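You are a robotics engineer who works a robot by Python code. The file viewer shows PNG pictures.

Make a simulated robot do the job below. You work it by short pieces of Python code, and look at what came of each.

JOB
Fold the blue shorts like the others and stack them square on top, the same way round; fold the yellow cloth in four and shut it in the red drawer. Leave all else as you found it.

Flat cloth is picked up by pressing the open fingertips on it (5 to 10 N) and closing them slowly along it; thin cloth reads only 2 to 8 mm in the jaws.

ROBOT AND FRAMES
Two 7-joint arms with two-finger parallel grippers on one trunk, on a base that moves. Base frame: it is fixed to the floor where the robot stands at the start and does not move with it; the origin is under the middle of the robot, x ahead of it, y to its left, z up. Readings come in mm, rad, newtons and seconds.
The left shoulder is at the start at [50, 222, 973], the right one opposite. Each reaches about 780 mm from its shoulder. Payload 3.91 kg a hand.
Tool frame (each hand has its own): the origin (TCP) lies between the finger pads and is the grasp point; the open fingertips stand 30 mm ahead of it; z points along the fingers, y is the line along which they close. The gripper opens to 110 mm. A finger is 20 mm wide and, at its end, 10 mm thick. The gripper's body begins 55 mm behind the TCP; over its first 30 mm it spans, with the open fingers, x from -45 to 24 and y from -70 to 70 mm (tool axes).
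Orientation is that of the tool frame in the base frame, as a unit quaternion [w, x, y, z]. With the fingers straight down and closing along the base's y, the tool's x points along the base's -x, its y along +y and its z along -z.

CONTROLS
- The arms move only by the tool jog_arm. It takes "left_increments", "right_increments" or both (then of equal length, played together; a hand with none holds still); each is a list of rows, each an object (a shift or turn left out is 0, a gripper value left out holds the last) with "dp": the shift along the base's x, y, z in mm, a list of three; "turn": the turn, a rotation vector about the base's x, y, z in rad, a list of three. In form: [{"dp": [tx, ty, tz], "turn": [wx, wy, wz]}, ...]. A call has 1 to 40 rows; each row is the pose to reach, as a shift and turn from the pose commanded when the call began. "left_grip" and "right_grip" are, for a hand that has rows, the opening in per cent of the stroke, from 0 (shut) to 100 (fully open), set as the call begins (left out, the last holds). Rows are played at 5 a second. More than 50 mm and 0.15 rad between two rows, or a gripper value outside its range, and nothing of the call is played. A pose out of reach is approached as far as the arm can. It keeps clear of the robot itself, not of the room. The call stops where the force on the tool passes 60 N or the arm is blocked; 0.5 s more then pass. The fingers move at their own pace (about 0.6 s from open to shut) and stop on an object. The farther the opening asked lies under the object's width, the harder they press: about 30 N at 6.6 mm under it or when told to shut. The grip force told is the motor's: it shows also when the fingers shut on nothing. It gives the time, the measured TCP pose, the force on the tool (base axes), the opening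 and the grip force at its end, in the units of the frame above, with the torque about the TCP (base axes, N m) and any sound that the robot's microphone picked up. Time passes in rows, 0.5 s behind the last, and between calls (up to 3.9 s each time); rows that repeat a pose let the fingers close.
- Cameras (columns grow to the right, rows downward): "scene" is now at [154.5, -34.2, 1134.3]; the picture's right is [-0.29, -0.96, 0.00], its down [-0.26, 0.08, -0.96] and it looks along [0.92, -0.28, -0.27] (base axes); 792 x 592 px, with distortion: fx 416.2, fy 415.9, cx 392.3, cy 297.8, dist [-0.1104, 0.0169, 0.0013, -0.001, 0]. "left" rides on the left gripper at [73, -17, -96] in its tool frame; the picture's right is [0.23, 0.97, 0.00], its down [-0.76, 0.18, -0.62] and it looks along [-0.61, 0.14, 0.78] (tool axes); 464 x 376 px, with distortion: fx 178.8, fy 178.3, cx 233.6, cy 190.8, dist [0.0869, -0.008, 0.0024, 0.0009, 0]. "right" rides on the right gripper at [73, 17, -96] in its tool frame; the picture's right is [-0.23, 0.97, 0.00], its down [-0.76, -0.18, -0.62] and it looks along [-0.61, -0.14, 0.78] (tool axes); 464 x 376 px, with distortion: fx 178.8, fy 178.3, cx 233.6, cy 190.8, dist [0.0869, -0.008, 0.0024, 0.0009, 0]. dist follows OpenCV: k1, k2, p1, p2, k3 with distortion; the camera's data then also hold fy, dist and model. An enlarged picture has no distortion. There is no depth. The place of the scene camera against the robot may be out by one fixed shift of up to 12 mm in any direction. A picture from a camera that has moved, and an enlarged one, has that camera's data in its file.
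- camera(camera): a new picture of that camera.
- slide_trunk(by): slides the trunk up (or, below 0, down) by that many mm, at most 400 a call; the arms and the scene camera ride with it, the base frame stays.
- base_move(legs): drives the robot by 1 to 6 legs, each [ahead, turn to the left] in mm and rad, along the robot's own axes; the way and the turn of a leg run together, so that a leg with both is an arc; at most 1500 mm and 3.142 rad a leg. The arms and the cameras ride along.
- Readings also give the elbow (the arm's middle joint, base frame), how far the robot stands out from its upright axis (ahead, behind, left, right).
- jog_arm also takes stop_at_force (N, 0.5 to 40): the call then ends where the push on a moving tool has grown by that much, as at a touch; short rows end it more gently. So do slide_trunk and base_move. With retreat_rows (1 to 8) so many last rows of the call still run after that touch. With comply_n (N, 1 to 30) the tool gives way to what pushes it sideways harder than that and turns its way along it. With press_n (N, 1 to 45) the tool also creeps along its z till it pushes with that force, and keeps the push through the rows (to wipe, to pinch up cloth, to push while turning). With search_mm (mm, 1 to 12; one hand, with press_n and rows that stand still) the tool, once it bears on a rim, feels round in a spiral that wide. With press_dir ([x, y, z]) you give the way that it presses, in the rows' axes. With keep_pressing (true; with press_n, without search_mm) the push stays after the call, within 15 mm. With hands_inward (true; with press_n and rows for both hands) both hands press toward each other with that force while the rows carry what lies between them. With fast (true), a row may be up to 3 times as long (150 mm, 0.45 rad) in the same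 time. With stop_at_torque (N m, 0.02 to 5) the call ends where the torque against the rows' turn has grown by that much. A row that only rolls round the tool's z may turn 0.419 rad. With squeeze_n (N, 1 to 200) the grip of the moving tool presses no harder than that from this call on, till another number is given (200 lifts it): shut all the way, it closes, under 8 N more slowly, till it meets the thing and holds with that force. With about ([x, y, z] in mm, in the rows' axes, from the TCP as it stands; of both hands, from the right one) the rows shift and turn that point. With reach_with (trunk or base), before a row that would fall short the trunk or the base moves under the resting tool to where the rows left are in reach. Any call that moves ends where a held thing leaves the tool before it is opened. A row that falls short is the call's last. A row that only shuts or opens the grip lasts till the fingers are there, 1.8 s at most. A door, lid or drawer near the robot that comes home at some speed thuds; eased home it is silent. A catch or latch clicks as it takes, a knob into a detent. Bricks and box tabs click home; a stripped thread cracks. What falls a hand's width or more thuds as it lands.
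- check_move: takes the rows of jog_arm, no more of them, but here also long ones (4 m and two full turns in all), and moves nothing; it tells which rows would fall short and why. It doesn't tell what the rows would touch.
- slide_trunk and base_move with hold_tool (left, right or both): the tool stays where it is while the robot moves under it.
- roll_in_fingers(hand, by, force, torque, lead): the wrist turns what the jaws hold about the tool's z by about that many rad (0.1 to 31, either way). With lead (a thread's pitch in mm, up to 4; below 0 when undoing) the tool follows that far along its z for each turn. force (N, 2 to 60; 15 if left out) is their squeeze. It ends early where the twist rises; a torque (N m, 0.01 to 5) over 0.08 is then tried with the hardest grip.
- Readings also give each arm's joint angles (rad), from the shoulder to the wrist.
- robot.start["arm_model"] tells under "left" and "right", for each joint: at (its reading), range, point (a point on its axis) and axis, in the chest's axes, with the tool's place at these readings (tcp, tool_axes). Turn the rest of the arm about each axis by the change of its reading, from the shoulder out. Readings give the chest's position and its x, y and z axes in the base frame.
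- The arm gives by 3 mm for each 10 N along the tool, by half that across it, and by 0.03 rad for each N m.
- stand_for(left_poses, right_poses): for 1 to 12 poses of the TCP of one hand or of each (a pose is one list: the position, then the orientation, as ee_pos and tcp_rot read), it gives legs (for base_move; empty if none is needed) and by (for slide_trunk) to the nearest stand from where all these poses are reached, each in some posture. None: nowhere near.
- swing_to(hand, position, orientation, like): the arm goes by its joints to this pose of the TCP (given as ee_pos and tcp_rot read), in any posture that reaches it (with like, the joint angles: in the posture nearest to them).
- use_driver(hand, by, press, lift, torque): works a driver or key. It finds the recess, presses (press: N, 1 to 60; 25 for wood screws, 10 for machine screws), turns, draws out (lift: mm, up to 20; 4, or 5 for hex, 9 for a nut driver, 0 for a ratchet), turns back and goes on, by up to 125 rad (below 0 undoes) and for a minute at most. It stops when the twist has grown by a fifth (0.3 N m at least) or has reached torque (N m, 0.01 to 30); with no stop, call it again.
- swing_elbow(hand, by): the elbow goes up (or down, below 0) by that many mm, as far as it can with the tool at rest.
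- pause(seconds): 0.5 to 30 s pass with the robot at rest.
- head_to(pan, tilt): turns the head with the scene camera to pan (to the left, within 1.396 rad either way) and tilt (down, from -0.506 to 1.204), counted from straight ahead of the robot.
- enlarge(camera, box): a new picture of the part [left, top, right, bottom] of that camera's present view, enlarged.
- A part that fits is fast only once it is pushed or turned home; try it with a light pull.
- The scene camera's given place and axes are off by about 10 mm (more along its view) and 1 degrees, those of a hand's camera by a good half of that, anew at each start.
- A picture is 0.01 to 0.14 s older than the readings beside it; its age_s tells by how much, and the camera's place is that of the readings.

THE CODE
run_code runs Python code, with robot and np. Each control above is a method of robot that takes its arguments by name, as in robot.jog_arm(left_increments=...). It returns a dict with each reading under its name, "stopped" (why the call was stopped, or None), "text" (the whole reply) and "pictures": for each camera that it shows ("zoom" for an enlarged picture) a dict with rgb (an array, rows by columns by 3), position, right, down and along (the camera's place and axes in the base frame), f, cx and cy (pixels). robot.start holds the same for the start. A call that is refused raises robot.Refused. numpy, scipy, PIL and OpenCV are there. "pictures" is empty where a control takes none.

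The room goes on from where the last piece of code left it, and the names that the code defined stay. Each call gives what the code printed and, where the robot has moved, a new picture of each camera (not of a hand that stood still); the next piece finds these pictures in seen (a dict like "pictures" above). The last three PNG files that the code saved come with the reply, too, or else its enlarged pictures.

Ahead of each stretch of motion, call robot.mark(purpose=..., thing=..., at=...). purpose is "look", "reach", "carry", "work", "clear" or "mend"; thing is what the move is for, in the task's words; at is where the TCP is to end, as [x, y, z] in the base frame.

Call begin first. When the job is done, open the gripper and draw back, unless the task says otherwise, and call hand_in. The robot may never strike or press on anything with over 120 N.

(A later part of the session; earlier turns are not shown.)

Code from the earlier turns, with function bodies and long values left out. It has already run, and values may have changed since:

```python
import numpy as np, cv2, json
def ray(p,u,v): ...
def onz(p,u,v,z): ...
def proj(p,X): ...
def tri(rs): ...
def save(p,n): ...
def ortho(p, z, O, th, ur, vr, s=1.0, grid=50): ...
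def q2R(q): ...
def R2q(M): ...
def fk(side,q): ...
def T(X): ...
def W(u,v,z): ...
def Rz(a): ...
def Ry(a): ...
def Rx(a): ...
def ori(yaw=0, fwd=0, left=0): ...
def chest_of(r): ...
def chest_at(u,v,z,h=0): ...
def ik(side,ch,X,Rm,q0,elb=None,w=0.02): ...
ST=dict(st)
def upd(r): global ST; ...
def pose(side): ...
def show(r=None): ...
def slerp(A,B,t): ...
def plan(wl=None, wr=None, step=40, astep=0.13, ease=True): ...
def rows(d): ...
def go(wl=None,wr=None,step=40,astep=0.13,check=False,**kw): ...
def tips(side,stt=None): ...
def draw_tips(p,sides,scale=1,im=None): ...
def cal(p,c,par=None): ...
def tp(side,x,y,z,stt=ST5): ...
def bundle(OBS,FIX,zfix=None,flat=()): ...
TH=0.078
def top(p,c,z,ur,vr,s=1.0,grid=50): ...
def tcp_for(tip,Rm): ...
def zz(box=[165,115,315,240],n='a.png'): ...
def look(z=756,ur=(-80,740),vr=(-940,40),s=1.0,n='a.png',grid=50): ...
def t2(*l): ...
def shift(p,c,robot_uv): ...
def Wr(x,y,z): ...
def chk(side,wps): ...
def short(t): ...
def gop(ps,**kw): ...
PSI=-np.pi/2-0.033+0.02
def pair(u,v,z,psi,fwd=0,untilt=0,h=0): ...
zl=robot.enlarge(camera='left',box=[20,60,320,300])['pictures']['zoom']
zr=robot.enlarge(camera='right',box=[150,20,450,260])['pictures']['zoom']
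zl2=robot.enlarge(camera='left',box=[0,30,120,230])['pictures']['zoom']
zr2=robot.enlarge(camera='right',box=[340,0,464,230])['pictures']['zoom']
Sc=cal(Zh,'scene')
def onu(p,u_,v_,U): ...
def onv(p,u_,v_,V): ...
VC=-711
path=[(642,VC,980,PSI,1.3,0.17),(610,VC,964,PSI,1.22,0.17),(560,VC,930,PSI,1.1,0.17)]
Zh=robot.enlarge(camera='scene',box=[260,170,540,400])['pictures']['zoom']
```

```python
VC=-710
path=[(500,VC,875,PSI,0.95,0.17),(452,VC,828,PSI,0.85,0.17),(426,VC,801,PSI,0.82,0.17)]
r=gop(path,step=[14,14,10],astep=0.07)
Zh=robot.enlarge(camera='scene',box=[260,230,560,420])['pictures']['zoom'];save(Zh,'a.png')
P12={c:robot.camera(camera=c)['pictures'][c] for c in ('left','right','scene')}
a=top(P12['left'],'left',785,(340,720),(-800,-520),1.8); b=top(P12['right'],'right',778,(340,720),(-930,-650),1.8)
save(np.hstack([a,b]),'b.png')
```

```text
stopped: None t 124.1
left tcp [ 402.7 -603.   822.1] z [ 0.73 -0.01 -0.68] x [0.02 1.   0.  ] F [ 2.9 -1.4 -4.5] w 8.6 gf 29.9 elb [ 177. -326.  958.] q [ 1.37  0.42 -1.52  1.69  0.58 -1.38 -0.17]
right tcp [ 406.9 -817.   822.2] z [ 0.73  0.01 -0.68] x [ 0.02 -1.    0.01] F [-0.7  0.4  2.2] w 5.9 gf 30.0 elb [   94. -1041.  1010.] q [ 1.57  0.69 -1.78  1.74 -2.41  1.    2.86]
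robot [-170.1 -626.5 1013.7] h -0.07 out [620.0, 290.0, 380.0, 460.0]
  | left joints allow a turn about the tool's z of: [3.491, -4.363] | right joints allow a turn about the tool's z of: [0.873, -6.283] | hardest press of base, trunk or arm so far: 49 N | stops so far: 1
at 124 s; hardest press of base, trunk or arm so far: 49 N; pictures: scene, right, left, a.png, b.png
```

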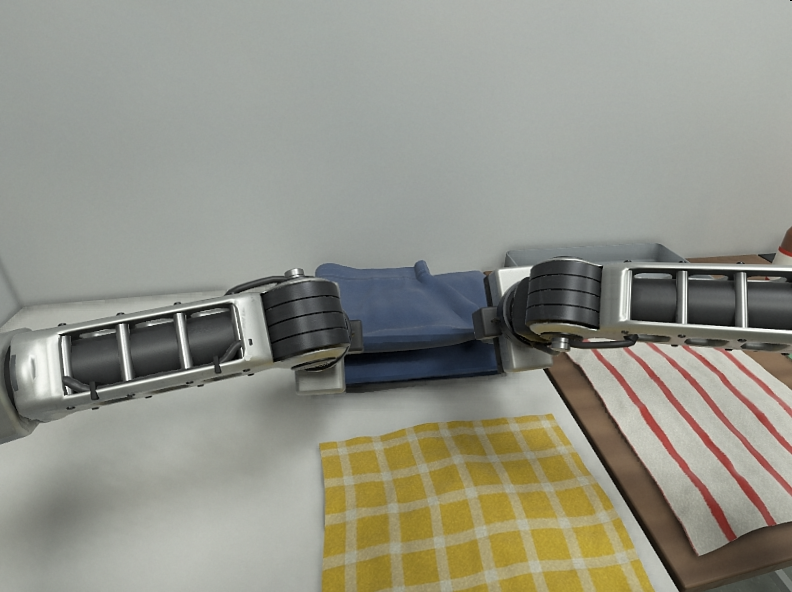

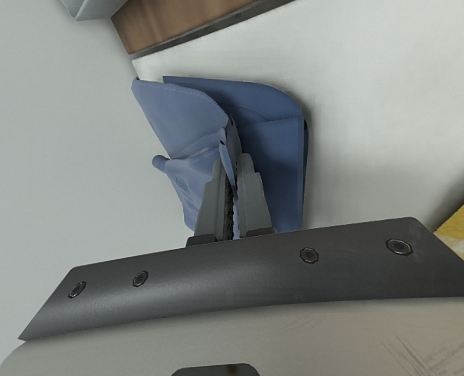

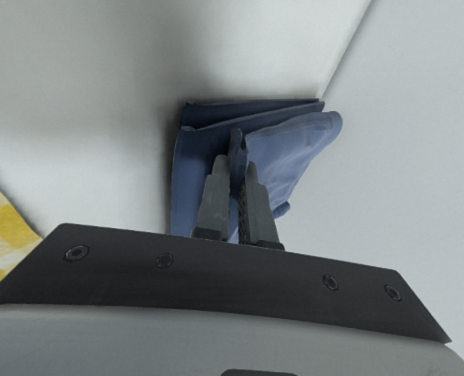

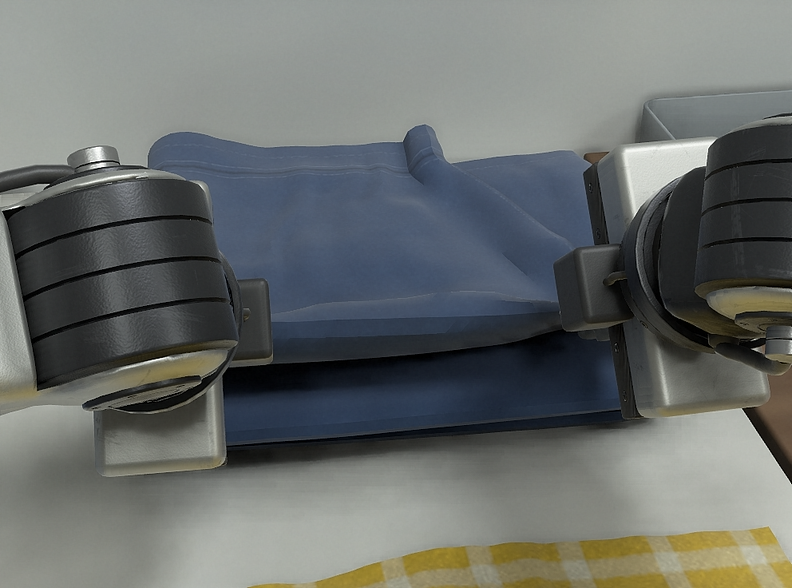

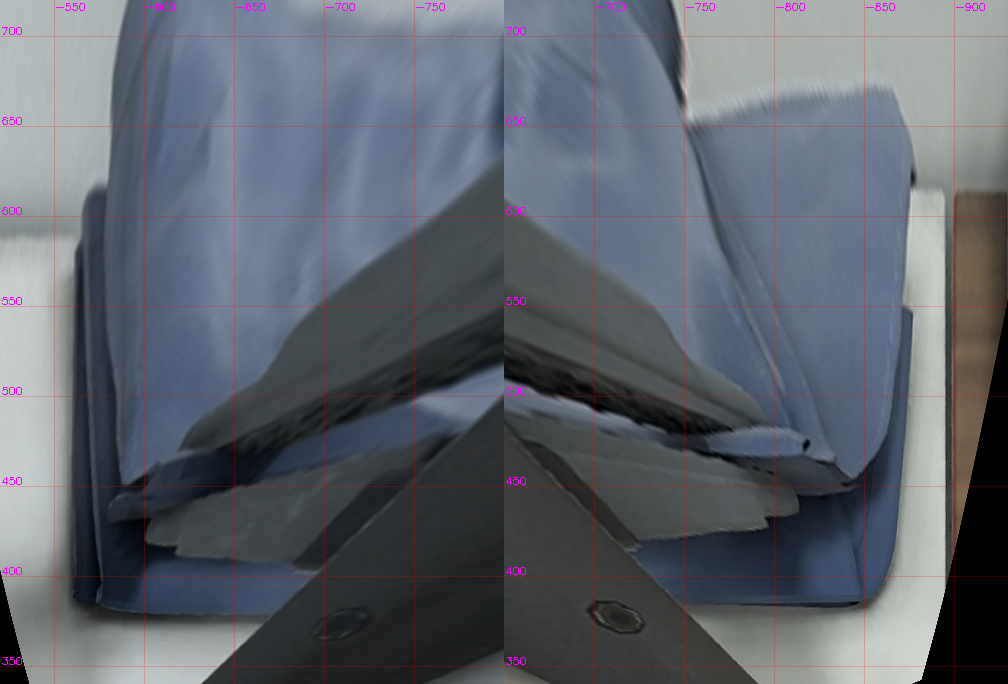

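```python
print('waist R',t2(('scene',Zh,420,130),('right',P12['right'],156,160)))
print('waist L',t2(('scene',Zh,160,140),('left',P12['left'],337,115)))
print('hem out',t2(('scene',Zh,574,152),('right',P12['right'],134,80)))
print('stack nearL',[T(onz(cal(P12['left'],'left'),183,126,z)).round(1) for z in (775,781)])
zl=robot.enlarge(camera='left',box=[160,80,360,240])['pictures']['zoom'];zr=robot.enlarge(camera='right',box=[120,60,320,220])['pictures']['zoom']
save(cv2.resize(np.hstack([zl['rgb'],zr['rgb']]),None,fx=1.5,fy=1.5,interpolation=cv2.INTER_CUBIC),'c.png')
```

```text
waist R (array([ 647. , -764. ,  804.6]), array([1.7, 1.7]))
waist L (array([ 681.9, -585.8,  793. ]), array([2.1, 2.1]))
hem out (array([ 649.4, -876.3,  776.5]), array([2.8, 2.8]))
stack nearL [array([ 394. , -578.2,  775. ]), array([ 389.7, -575.2,  781. ])]
at 125 s; hardest press of base, trunk or arm so far: 49 N; pictures: c.png
```

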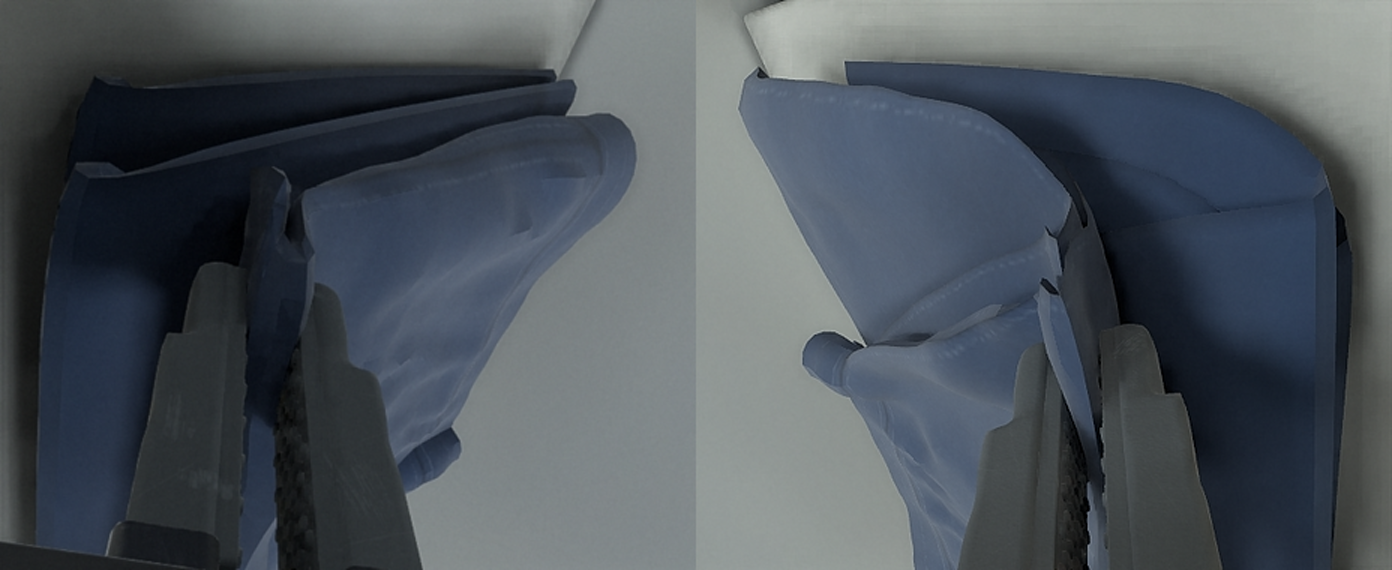

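```python
VC=-706
r=gop([(407,VC,797,PSI,0.82,0.17)],step=6)
l=[pair(*p) for p in [(407,VC,799,PSI,0.82,0.17),(413,VC,806,PSI,0.82,0.17),(415,VC,810,PSI,0.82,0.17),(405,VC,810,PSI,0.82,0.17),(392,VC,810,PSI,0.82,0.17),(378,VC,811,PSI,0.82,0.17),(362,VC,813,PSI,0.8,0.17),(345,VC,820,PSI,0.75,0.17),(328,VC,835,PSI,0.68,0.17)]]
k=rows({'left':[a for a,b in l],'right':[b for a,b in l]}); print(robot.check_move(**k)['text'])
robot.mark(purpose='clear',thing='blue shorts, let go',at=[float(x) for x in l[-1][1][0]])
r=robot.jog_arm(**k,left_grip=34,right_grip=34); show(r)
Zh=robot.enlarge(camera='scene',box=[270,230,550,410])['pictures']['zoom'];save(Zh,'a.png')
```

```text
stopped: None t 125.7
left tcp [ 383.9 -598.9  817.7] z [ 0.73 -0.   -0.68] x [0.01 1.   0.01] F [ 1.1 -3.3 -1.9] w 8.6 gf 30.0 elb [ 175. -318.  959.] q [ 1.36  0.44 -1.54  1.76  0.56 -1.42 -0.12]
right tcp [ 386.6 -812.5  817.2] z [ 0.72 -0.   -0.69] x [ 0.02 -1.    0.02] F [0.6 0.9 1.2] w 5.9 gf 30.1 elb [   89. -1047.  1002.] q [ 1.53  0.71 -1.74  1.82 -2.45  1.07  2.88]
robot [-170.1 -626.5 1014.9] h -0.07 out [600.0, 290.0, 390.0, 470.0]
  | left joints allow a turn about the tool's z of: [3.491, -4.189] | right joints allow a turn about the tool's z of: [0.873, -6.283] | hardest press of base, trunk or arm so far: 49 N | stops so far: 1
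every row is in reach
stopped: None t 128.6
left tcp [ 308.  -599.   857.7] z [ 0.62 -0.01 -0.78] x [0.01 1.   0.  ] F [ 0.6 -1.1 -2.6] w 37.8 gf 0.1 elb [ 176. -311.  974.] q [ 1.41  0.47 -1.43  2.    0.79 -1.67 -0.07]
right tcp [ 311.5 -812.7  857.8] z [ 0.63  0.   -0.78] x [ 0.01 -1.    0.01] F [-2.8  0.3  0.5] w 37.9 gf 0.1 elb [   65. -1072.  1013.] q [ 1.56  0.83 -1.59  2.08 -2.23  1.31  2.83]
robot [-170.1 -626.5 1015.3] h -0.07 out [540.0, 290.0, 400.0, 490.0]
  | left joints allow a turn about the tool's z of: [3.491, -4.189] | right joints allow a turn about the tool's z of: [0.175, -6.283] | hardest press of base, trunk or arm so far: 49 N | stops so far: 1
at 129 s; hardest press of base, trunk or arm so far: 49 N; pictures: scene, right, left, a.png
```

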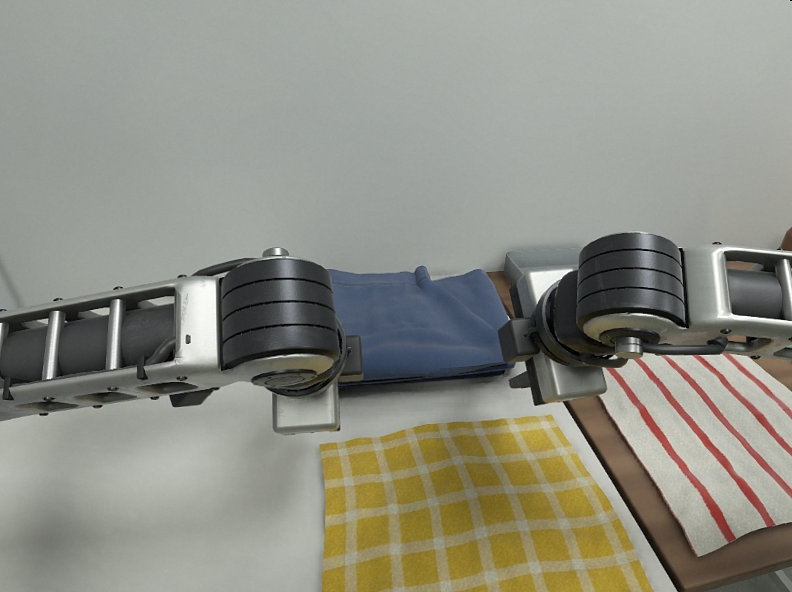

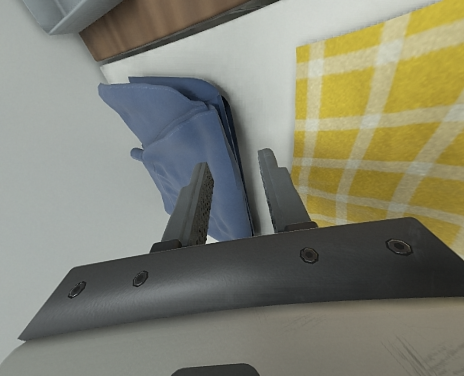

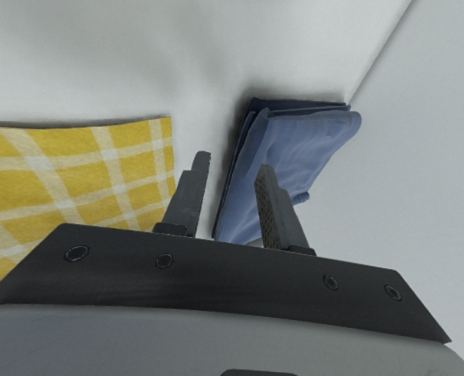

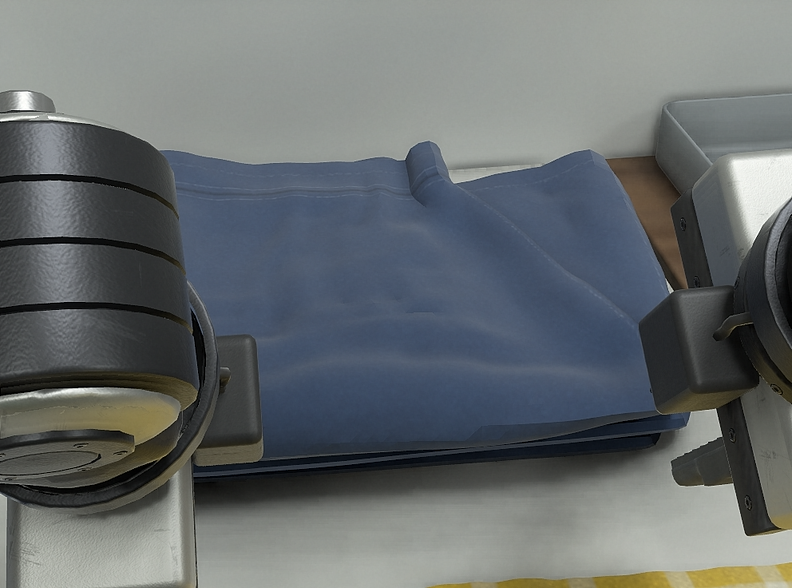

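```python
P13=dict(seen)
zl=robot.enlarge(camera='left',box=[200,80,380,260])['pictures']['zoom'];zr=robot.enlarge(camera='right',box=[85,60,265,240])['pictures']['zoom']
save(cv2.resize(np.hstack([zl['rgb'],zr['rgb']]),None,fx=1.5,fy=1.5,interpolation=cv2.INTER_CUBIC),'c.png')
print('waist R',t2(('scene',Zh,425,147),('right',P13['right'],135,153),('left',P13['left'],304,197)))
print('hem out',t2(('scene',Zh,592,152),('right',P13['right'],99,86)))
print('waist L',[T(onz(cal(P13['left'],'left'),358,115,z)).round(1) for z in (790,800)])
print('fold L',[T(onz(cal(P13['left'],'left'),264,110,z)).round(1) for z in (790,800)])
print('fold R',t2(('scene',Zh,655,412),('right',P13['right'],213,105)))
save(top(Zh,'scene',795,(340,720),(-930,-530),2),'a.png')
```

```text
waist R (array([ 616.6, -763.2,  807.2]), array([5.6, 1.9, 4. ]))
hem out (array([ 631. , -872.7,  791.8]), array([1.8, 1.8]))
waist L [array([ 662.8, -583.7,  790. ]), array([ 629.9, -579.3,  800. ])]
fold L [array([ 393.6, -571.5,  790. ]), array([ 381.5, -568. ,  800. ])]
fold R (array([ 405.9, -837.2,  769. ]), array([0.1, 0.1]))
at 129 s; hardest press of base, trunk or arm so far: 49 N; pictures: c.png, a.png
```

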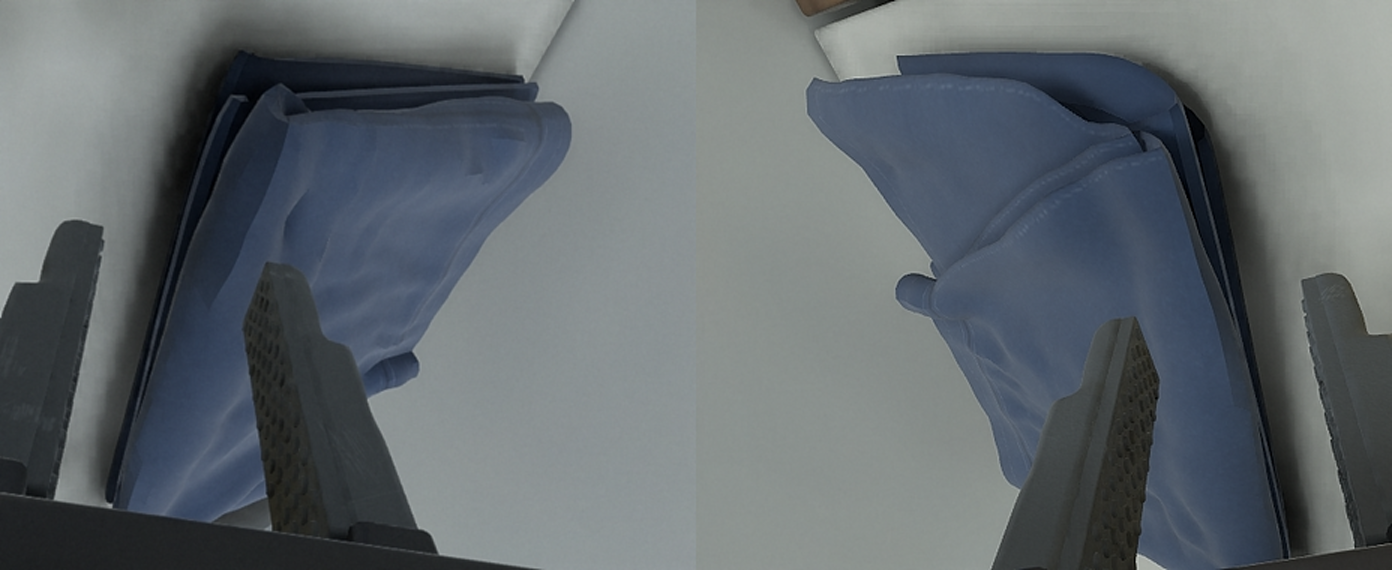

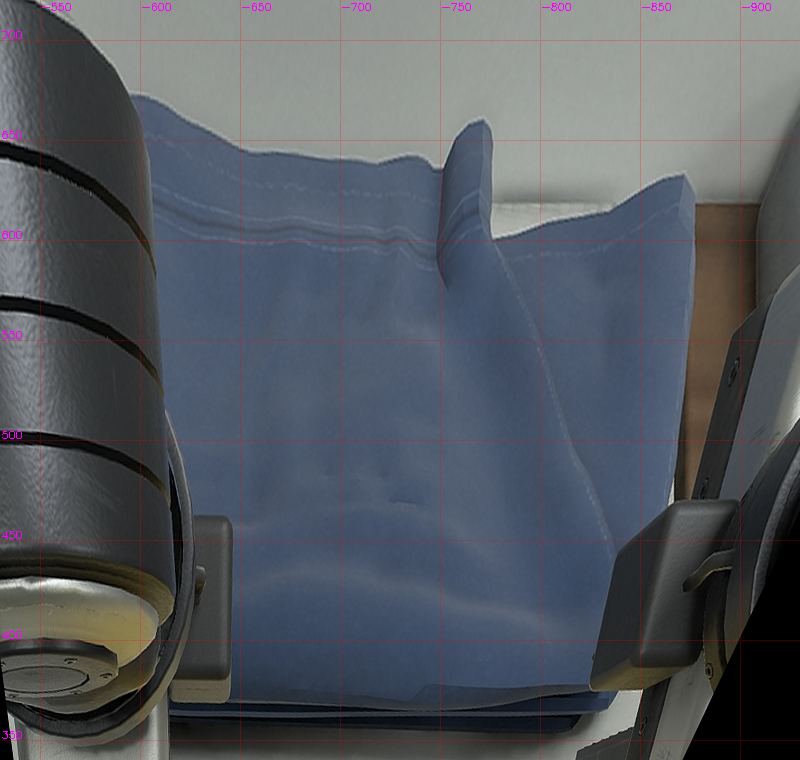

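```python
robot.mark(purpose='reach',thing='yellow cloth',at=[float(x) for x in W(170,-848,790)])
r=robot.base_move(legs=[[-100,0.04]]); show(r)
r=robot.slide_trunk(by=190,hold_tool='both'); show(r)
r=robot.head_to(pan=-0.12,tilt=0.85); upd(r)
S14=look(z=757,ur=(-20,720),vr=(-940,-480),s=1.4)
save(robot.enlarge(camera='scene',box=[280,150,560,340])['pictures']['zoom'],'b.png')
```

```text
stopped: None t 130.0
left tcp [ 206.5 -575.9  857.7] z [ 0.63  0.02 -0.78] x [-0.02  1.    0.  ] F [ 1.2  0.3 -1.4] w 37.8 gf 0.1 elb [  64. -294.  974.] q [ 1.41  0.46 -1.43  2.    0.78 -1.67 -0.07]
right tcp [ 218.6 -788.7  858.1] z [ 0.63  0.03 -0.78] x [ 0.05 -1.    0.01] F [-3.4 -0.3  1.7] w 37.9 gf 0.1 elb [  -17. -1058.  1013.] q [ 1.56  0.83 -1.59  2.08 -2.23  1.31  2.83]
robot [-268.8 -620.  1015.4] h -0.031 out [540.0, 290.0, 400.0, 490.0]
  | hardest press of base, trunk or arm so far: 49 N | stops so far: 1
stopped: None t 133.4
left tcp [ 206.1 -576.   857.1] z [ 0.63  0.02 -0.78] x [-0.02  1.    0.  ] F [ 2.  -1.3 -2.9] w 37.8 gf 0.1 elb [  38. -304. 1074.] q [ 1.09  0.43 -1.69  1.77  0.38 -1.35  0.06]
right tcp [ 218.2 -788.8  857. ] z [ 0.63  0.03 -0.78] x [ 0.05 -1.    0.01] F [-1.1 -0.   0.7] w 37.9 gf 0.1 elb [  -19. -1036.  1108.] q [ 1.16  0.74 -1.75  1.84 -2.73  1.04  3.01]
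robot [-269.3 -619.9 1205.4] h -0.031 out [540.0, 290.0, 380.0, 470.0]
  | hardest press of base, trunk or arm so far: 49 N | stops so far: 1
at 135 s; hardest press of base, trunk or arm so far: 49 N; pictures: scene, right, left, a.png, b.png
```

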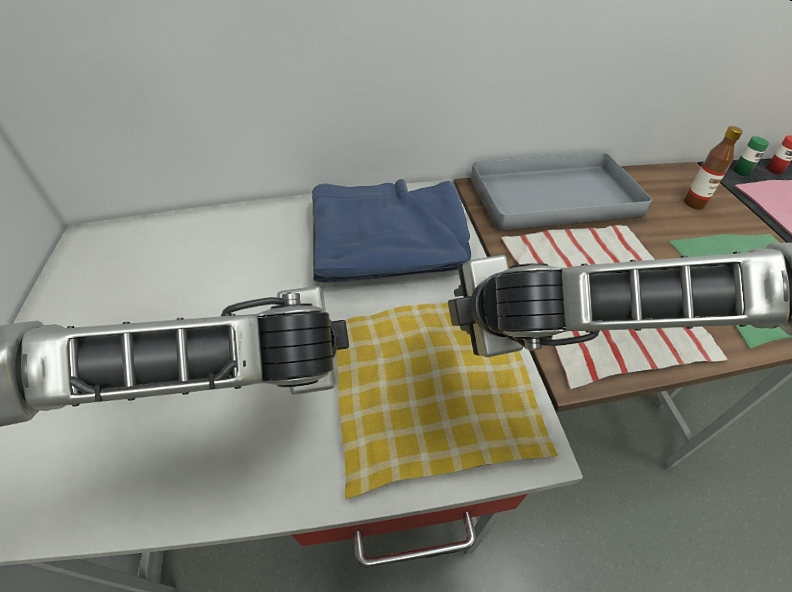

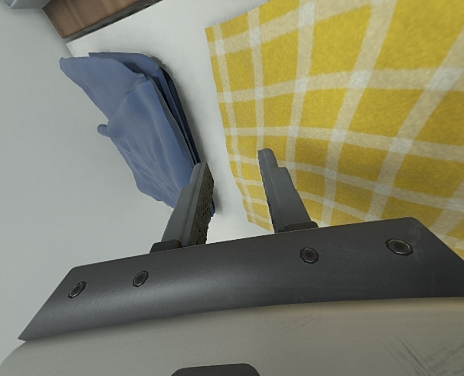

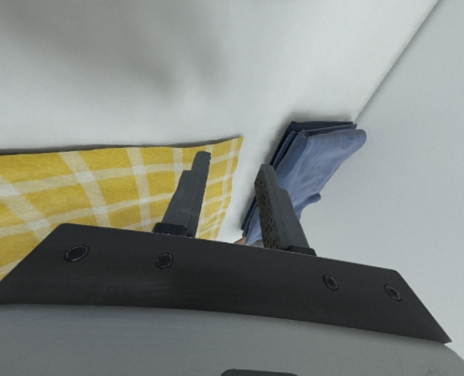

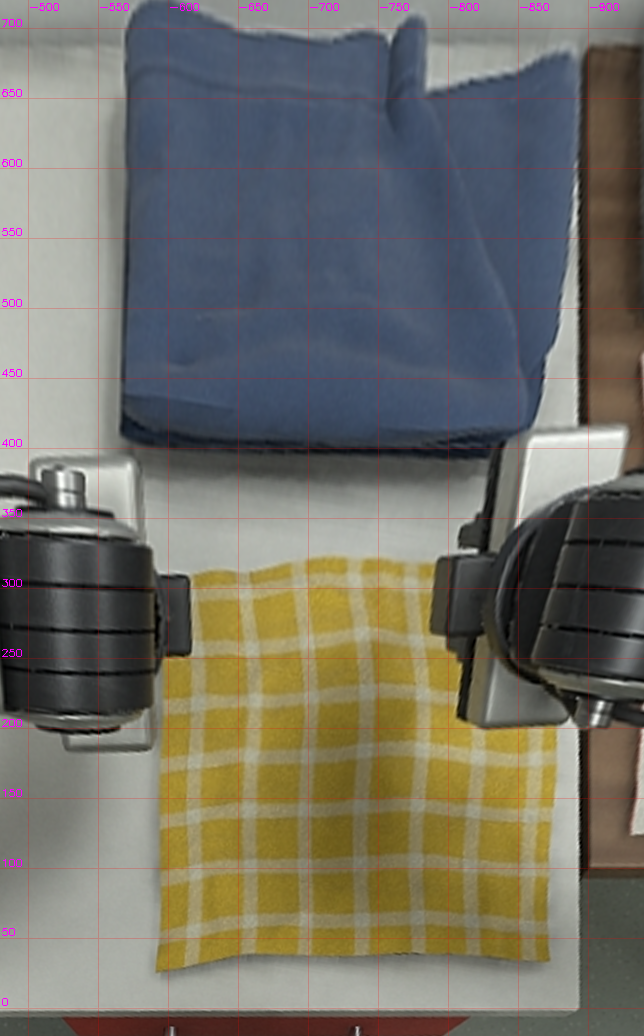

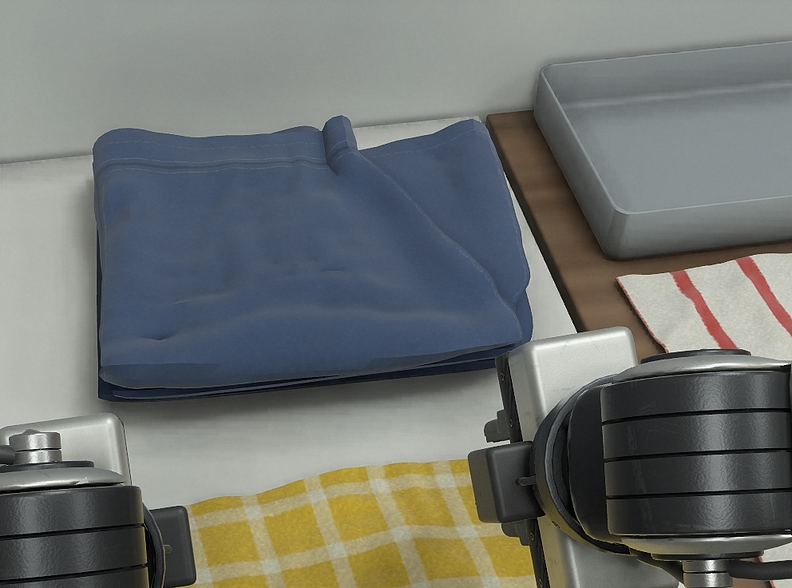

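```python
YA=0.027
RLy=ori(-np.pi/2+YA); RRy=ori(np.pi/2+YA)
gl=W(168,-616,0); gr=W(174.5,-851,0)
wl=[(tcp_for(gl+[0,0,785],ori(-np.pi/2+YA,fwd=0.1)),ori(-np.pi/2+YA,fwd=0.1)),(tcp_for(gl+[0,0,760],RLy),RLy)]
wr=[(tcp_for(gr+[0,0,785],ori(np.pi/2+YA,fwd=0.1)),ori(np.pi/2+YA,fwd=0.1)),(tcp_for(gr+[0,0,760],RRy),RRy)]
go(wl,wr,step=[30,13],check=True)
robot.mark(purpose='reach',thing='yellow cloth, middle line',at=[float(x) for x in gr+[0,0,782]])
r=go(wl,wr,step=[30,13],left_grip=50,right_grip=50)
hold=[{'dp':[0,0,0]}]*9
r=robot.jog_arm(left_increments=hold,right_increments=hold,press_n=7); show(r)
for s in ('left','right'): print(s,T(tips(s).mean(1)).round(1))
```

```text
7 rows: every row is in reach
stopped: None t 137.1
left tcp [ 168.9 -616.1  790.1] z [ 0. -0. -1.] x [-0.03  1.   -0.  ] F [-1.1 -0.5 -1.6] w 54.7 gf 0.1 elb [  42. -367. 1052.] q [ 1.02  0.21 -1.54  1.29  1.07 -1.35 -0.38]
right tcp [ 174.8 -850.8  789.7] z [ 0.  0. -1.] x [ 0.03 -1.   -0.  ] F [-1.8  0.8  0.5] w 54.9 gf 0.0 elb [  -16. -1030.  1103.] q [ 1.14  0.7  -1.69  1.48 -1.88  1.15  2.37]
robot [-269.3 -619.9 1204.9] h -0.031 out [510.0, 290.0, 320.0, 470.0]
  | left joints allow a turn about the tool's z of: [2.618, -4.014] | right joints allow a turn about the tool's z of: [0.698, -5.411] | hardest press of base, trunk or arm so far: 49 N | stops so far: 1
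stopped: None t 139.2
left tcp [ 168.9 -616.5  781.8] z [ 0. -0. -1.] x [-0.03  1.   -0.  ] F [ 1.1 -1.1  5.3] w 54.7 gf 0.1 elb [  40. -370. 1048.] q [ 1.01  0.2  -1.54  1.26  1.06 -1.33 -0.39]
right tcp [ 174.4 -851.   781. ] z [ 0.  0. -1.] x [ 0.03 -1.    0.  ] F [-2.9  0.4  8.2] w 54.9 gf 0.3 elb [  -16. -1027.  1098.] q [ 1.12  0.69 -1.7   1.45 -1.89  1.13  2.36]
robot [-269.3 -619.9 1204.9] h -0.031 out [510.0, 290.0, 320.0, 460.0]
  | left_mean force: [0.41, -0.44, 4.24] | right_mean force: [-2.07, 0.1, 4.16] | left joints allow a turn about the tool's z of: [2.618, -4.014] | right joints allow a turn about the tool's z of: [0.698, -5.411] | hardest press of base, trunk or arm so far: 49 N | stops so far: 1
left [[ 201.4 -615.6  751.9]
 [ 136.7 -617.4  751.7]]
right [[ 141.9 -851.9  751. ]
 [ 206.8 -850.   751. ]]
at 139 s; hardest press of base, trunk or arm so far: 49 N; pictures: scene, right, left
```

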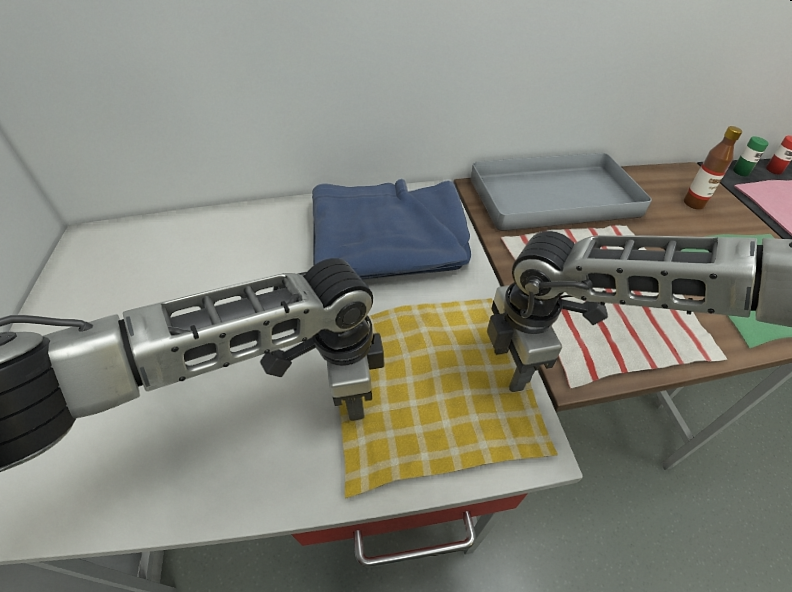

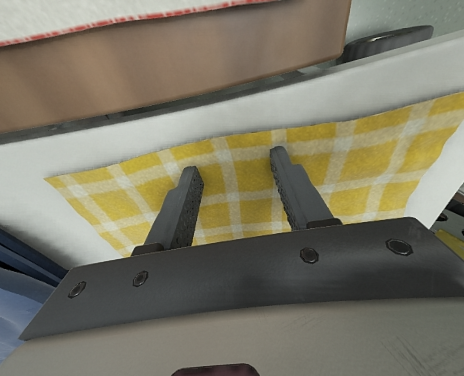

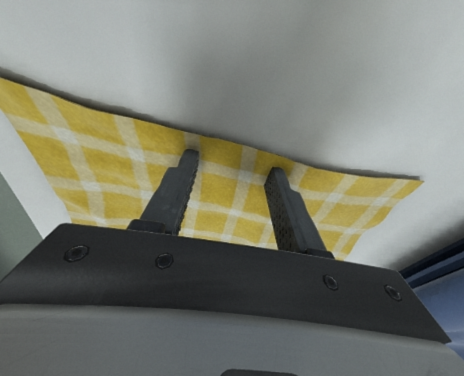

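```python
robot.mark(purpose='work',thing='yellow cloth, pinch up the first fold',at=[float(x) for x in ST['right_ee_pos']])
hold=[{'dp':[0,0,0]}]*9
r=robot.jog_arm(left_increments=hold,right_increments=hold,press_n=7,left_grip=0,right_grip=0,squeeze_n=25); show(r)
zz([140,70,330,250],'c.png')
```

```text
stopped: None t 142.6
left tcp [ 169.2 -617.5  781.9] z [-0. -0. -1.] x [-0.03  1.   -0.  ] F [ 1.7 -2.4  5.7] w 2.6 gf 29.6 elb [  39. -372. 1048.] q [ 1.01  0.19 -1.54  1.25  1.06 -1.34 -0.4 ]
right tcp [ 175.4 -849.5  781.2] z [ 0.01  0.01 -1.  ] x [ 0.03 -1.   -0.01] F [-1.4  2.3  8.7] w 2.9 gf 29.9 elb [  -16. -1027.  1098.] q [ 1.12  0.69 -1.69  1.45 -1.89  1.13  2.36]
robot [-269.3 -619.9 1204.9] h -0.031 out [510.0, 290.0, 320.0, 460.0]
  | left_mean force: [1.86, -2.19, 7.07] | right_mean force: [-1.07, 2.0, 7.01] | left joints allow a turn about the tool's z of: [2.618, -4.014] | right joints allow a turn about the tool's z of: [0.698, -5.411] | hardest press of base, trunk or arm so far: 49 N | stops so far: 1
at 143 s; hardest press of base, trunk or arm so far: 49 N; pictures: scene, right, left, c.png
```

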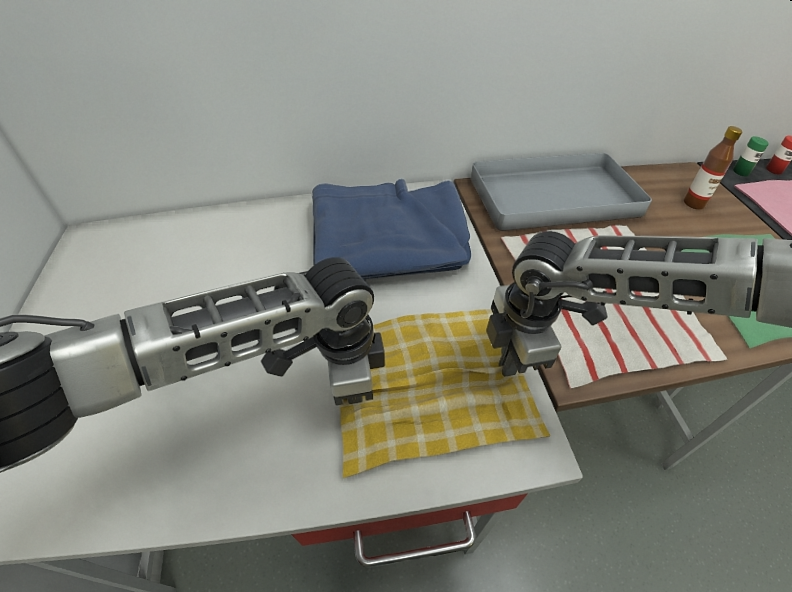

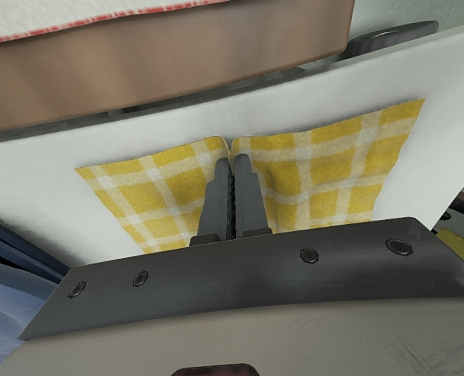

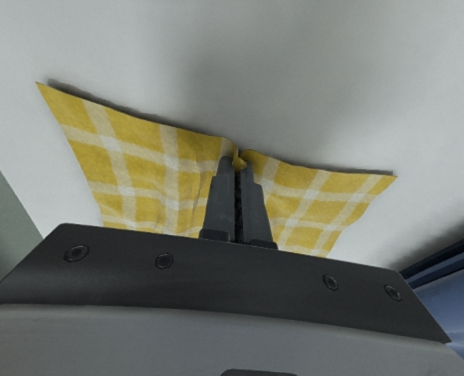

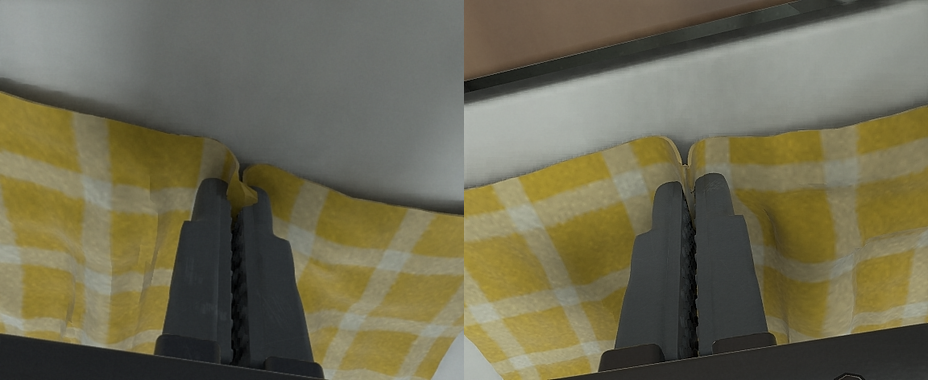

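```python
G0={s:pose(s) for s in ('left','right')}
tip0={s:G0[s][0]+G0[s][1][:,2]*30 for s in G0}
C0=(tip0['left']+tip0['right'])/2; print(T(C0),np.linalg.norm(tip0['left']-tip0['right']))
dv=(tip0['left']-tip0['right']);dv/=np.linalg.norm(dv); tip0['left']=tip0['left']+dv*1.5; tip0['right']=tip0['right']-dv*1.5
VY=-690
path=[(185,-728,830,0,0.0),(235,-705,885,-YA,0.25),(285,VY,892,-YA,0.55)]
rest=[(283,VY,862,-YA,0.6),(240,VY,848,-YA,0.65),(170,VY,805,-YA,0.7),(100,VY,768,-YA,0.7)]
l=[pair(*p) for p in path+rest]; print(robot.check_move(**rows({'left':[a for a,b in l],'right':[b for a,b in l]}))['text'])
robot.mark(purpose='work',thing='yellow cloth, first fold',at=[float(x) for x in l[-1][1][0]])
r=gop(path,step=[20,18,14],astep=0.08,squeeze_n=200)
save(robot.enlarge(camera='scene',box=[250,220,560,450])['pictures']['zoom'],'a.png')
```

```text
[ 172.41 -733.41  751.55] 231.78113099659944
right hand would fall short: row 6, 7 (row 6: joint 5, 7 at its end (1 is at the shoulder); short by 33.0 mm and 0.035 rad; another posture of the arm reaches the last pose; with reach_with the robot looks for a place from which the rows are in reach)
stopped: None t 145.7
left tcp [ 268.3 -571.5  914.4] z [ 0.52 -0.   -0.86] x [0. 1. 0.] F [ 0.9 -2.9 -2.7] w 2.6 gf 30.1 elb [  54. -308. 1109.] q [ 1.22  0.41 -1.52  1.6   0.72 -1.31 -0.26]
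right tcp [ 267.9 -806.9  913.2] z [ 0.52  0.01 -0.85] x [ 0.01 -1.   -0.  ] F [-3.   2.   0.5] w 2.9 gf 29.7 elb [   -3. -1031.  1138.] q [ 1.29  0.71 -1.62  1.69 -2.32  1.09  2.72]
robot [-269.3 -619.9 1204.8] h -0.031 out [570.0, 290.0, 380.0, 460.0]
  | left joints allow a turn about the tool's z of: [3.316, -4.189] | right joints allow a turn about the tool's z of: [0.873, -6.283] | hardest press of base, trunk or arm so far: 49 N | stops so far: 1
at 146 s; hardest press of base, trunk or arm so far: 49 N; pictures: scene, right, left, a.png
```

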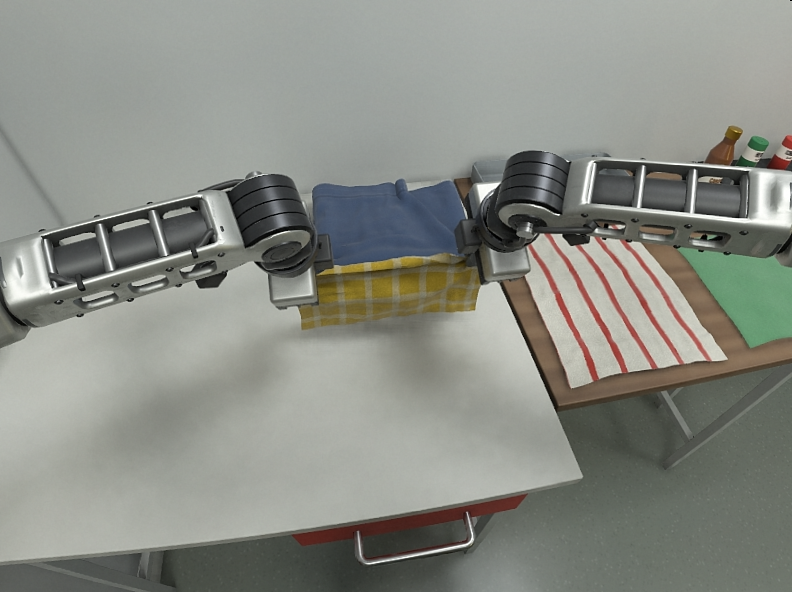

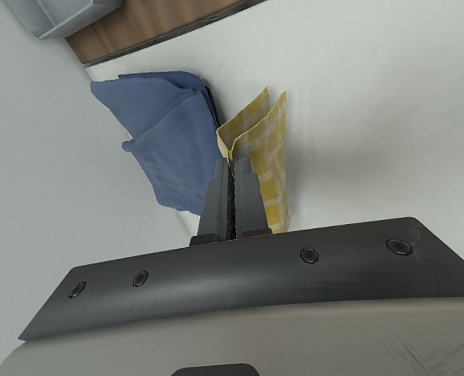

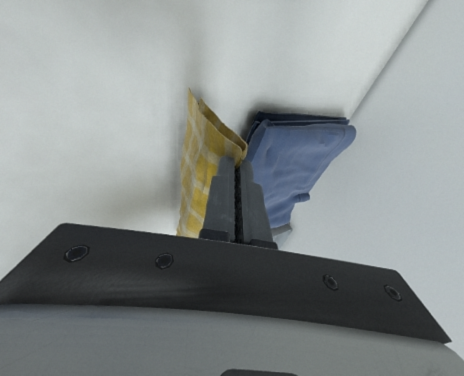

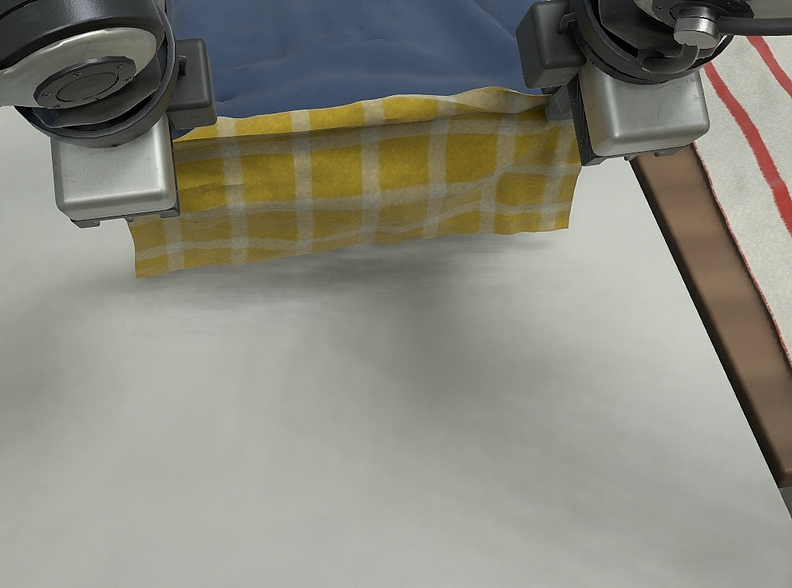

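```python
for ue,f,ps in ((110,0.6,0),(110,0.5,0),(130,0.55,0),(110,0.6,0.15),(110,0.65,0.3)):
    rest=[(283,VY,866,-YA,0.55),(240,VY,850,-YA+ps*.6,0.55),(175,VY,808,-YA+ps,f),(ue,VY,766,-YA+ps,f),(ue-60,VY,785,-YA+ps,f*0.7)]
    l=[pair(*p) for p in rest]; print(ue,f,ps,robot.check_move(**rows({'left':[a for a,b in l],'right':[b for a,b in l]}))['text'][:140])
```

```text
110 0.6 0 right hand would fall short: row 4, 5 (row 4: joint 5, 7 at its end (1 is at the shoulder); short by 60.0 mm and 0.017 rad; another posture 
110 0.5 0 every row is in reach
130 0.55 0 right hand would fall short: row 4 (row 4: joint 5, 7 at its end (1 is at the shoulder); short by 13.0 mm and 0.017 rad; another posture of 
110 0.6 0.15 right hand would fall short: row 4, 5 (row 4: joint 5, 7 at its end (1 is at the shoulder); short by 40.0 mm and 0.0 rad; another posture of
110 0.65 0.3 right hand would fall short: row 4, 5 (row 4: joint 5, 7 at its end (1 is at the shoulder); short by 50.0 mm and 0.017 rad; another posture
at 147 s; hardest press of base, trunk or arm so far: 49 N; pictures: scene
```

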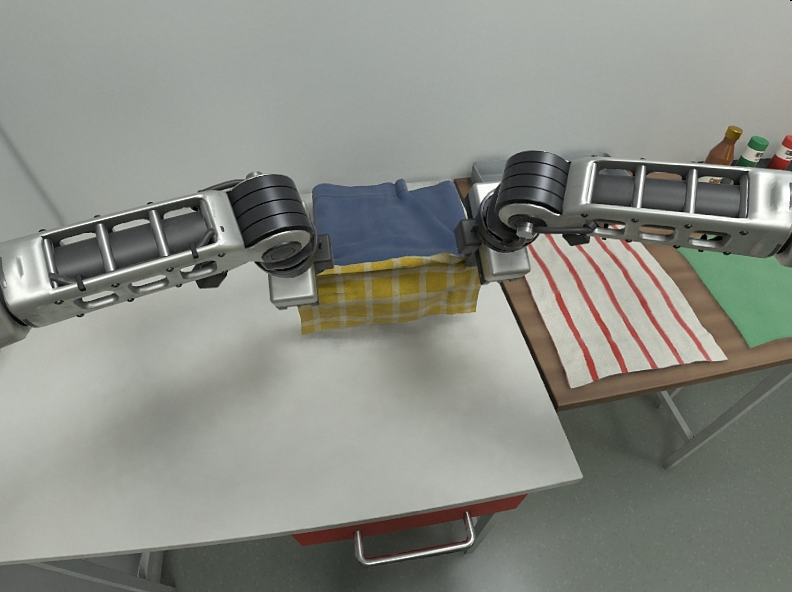

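```python
rest=[(286,VY,868,-YA,0.55),(250,VY,856,-YA,0.53),(185,VY,812,-YA,0.5),(135,VY,775,-YA,0.48),(112,VY,764,-YA,0.48)]
l=[pair(*p) for p in rest]; print(robot.check_move(**rows({'left':[a for a,b in l],'right':[b for a,b in l]}))['text'])
r=gop(rest,step=[12,12,16,16,12],astep=0.08)
look(z=755,ur=(-20,400),vr=(-940,-440),s=1.6)
zz([100,30,360,240],'c.png')
```

```text
every row is in reach
stopped: None t 151.3
left tcp [  98.  -573.   790.6] z [ 0.47 -0.   -0.88] x [-0.    1.   -0.01] F [ 2.7 -4.3 -2.5] w 2.6 gf 30.0 elb [   5. -293. 1031.] q [ 0.9   0.46 -1.74  1.9   0.33 -1.4   0.14]
right tcp [  97.9 -808.7  789.9] z [ 0.47  0.   -0.88] x [-0.   -1.   -0.01] F [-1.2  3.7  0.4] w 2.9 gf 30.3 elb [ -103. -1062.  1042.] q [ 0.66  0.86 -1.46  2.03 -2.86  1.18  2.94]
robot [-269.2 -619.9 1205.3] h -0.031 out [400.0, 290.0, 400.0, 500.0]
  | left joints allow a turn about the tool's z of: [3.84, -3.665] | right joints allow a turn about the tool's z of: [0.0, -6.283] | hardest press of base, trunk or arm so far: 49 N | stops so far: 1
at 151 s; hardest press of base, trunk or arm so far: 49 N; pictures: scene, right, left, a.png, c.png
```

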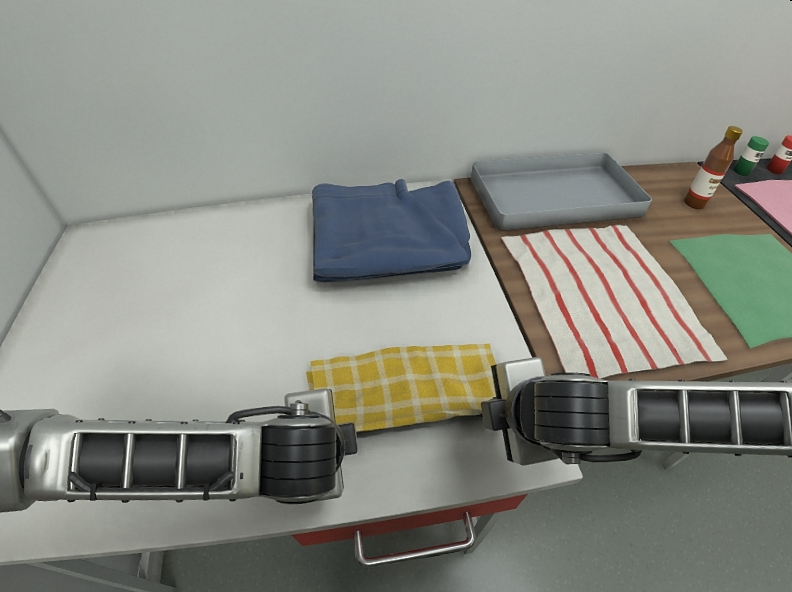

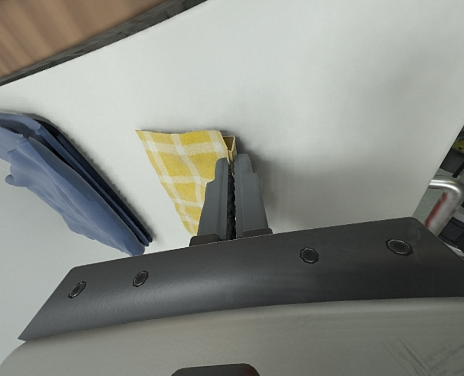

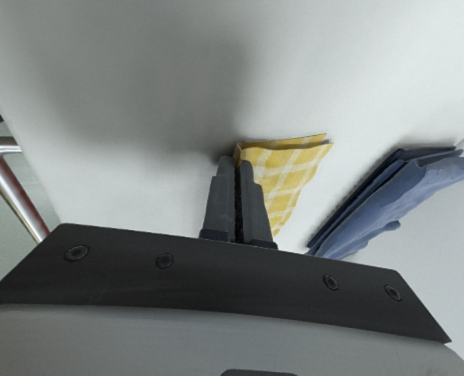

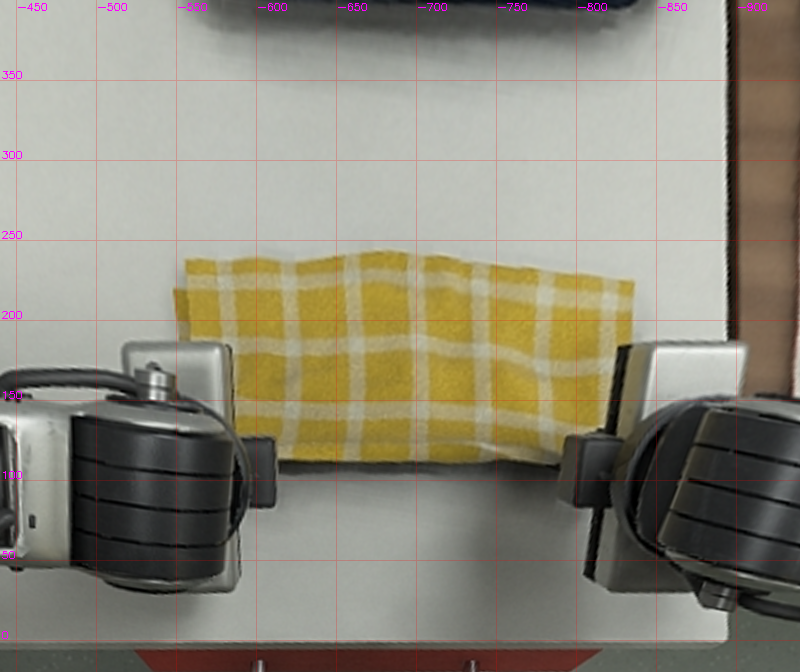

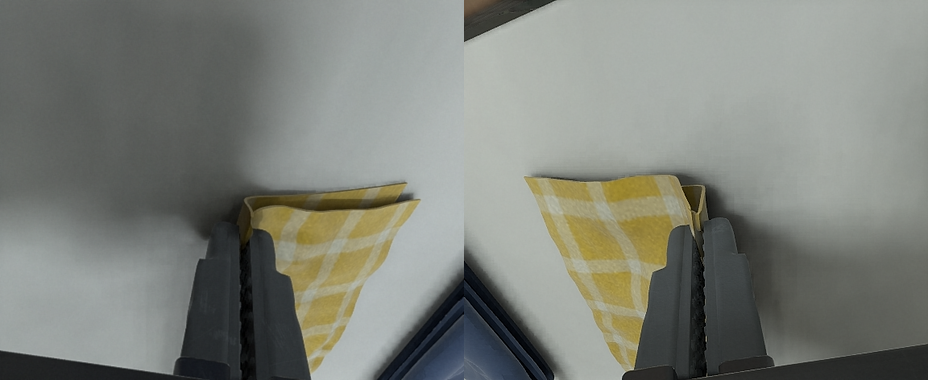

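```python
rest=[(112,VY,765,-YA,0.47),(112,VY,766,-YA,0.46),(103,VY,766,-YA,0.44),(92,VY,765,-YA,0.41),(81,VY,765,-YA,0.38),(70,VY,765,-YA,0.35),(58,VY,768,-YA,0.31),(48,VY,780,-YA,0.26),(45,VY,800,-YA,0.2)]
l=[pair(*p) for p in rest]; k=rows({'left':[a for a,b in l],'right':[b for a,b in l]}); print(robot.check_move(**k)['text'])
robot.mark(purpose='clear',thing='yellow cloth, let go of the first fold',at=[float(x) for x in l[-1][1][0]])
r=robot.jog_arm(**k,left_grip=20,right_grip=20); show(r)
look(z=755,ur=(-20,400),vr=(-940,-440),s=1.6)
zl=robot.enlarge(camera='left',box=[230,60,420,240])['pictures']['zoom'];zr=robot.enlarge(camera='right',box=[50,60,240,240])['pictures']['zoom']
save(cv2.resize(np.hstack([zl['rgb'],zr['rgb']]),None,fx=1.5,fy=1.5,interpolation=cv2.INTER_CUBIC),'c.png')
```

```text
every row is in reach
stopped: None t 153.6
left tcp [  39.6 -571.2  829.9] z [ 0.19  0.   -0.98] x [-0.  1.  0.] F [ 0.1 -1.8 -3.1] w 22.6 gf 0.0 elb [   7. -284. 1041.] q [ 0.92  0.49 -1.63  2.07  0.7  -1.55  0.08]
right tcp [  39.1 -808.6  828.5] z [ 0.2   0.01 -0.98] x [-0.   -1.   -0.01] F [-2.5  0.1 -1.1] w 21.8 gf 0.0 elb [ -108. -1074.  1056.] q [ 0.68  0.92 -1.36  2.21 -2.49  1.4   2.83]
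robot [-269.3 -619.9 1205.7] h -0.031 out [360.0, 290.0, 400.0, 510.0]
  | left joints allow a turn about the tool's z of: [3.84, -3.84] | right joints allow a turn about the tool's z of: [0.698, -6.283] | hardest press of base, trunk or arm so far: 49 N | stops so far: 1
at 154 s; hardest press of base, trunk or arm so far: 49 N; pictures: scene, right, left, a.png, c.png
```

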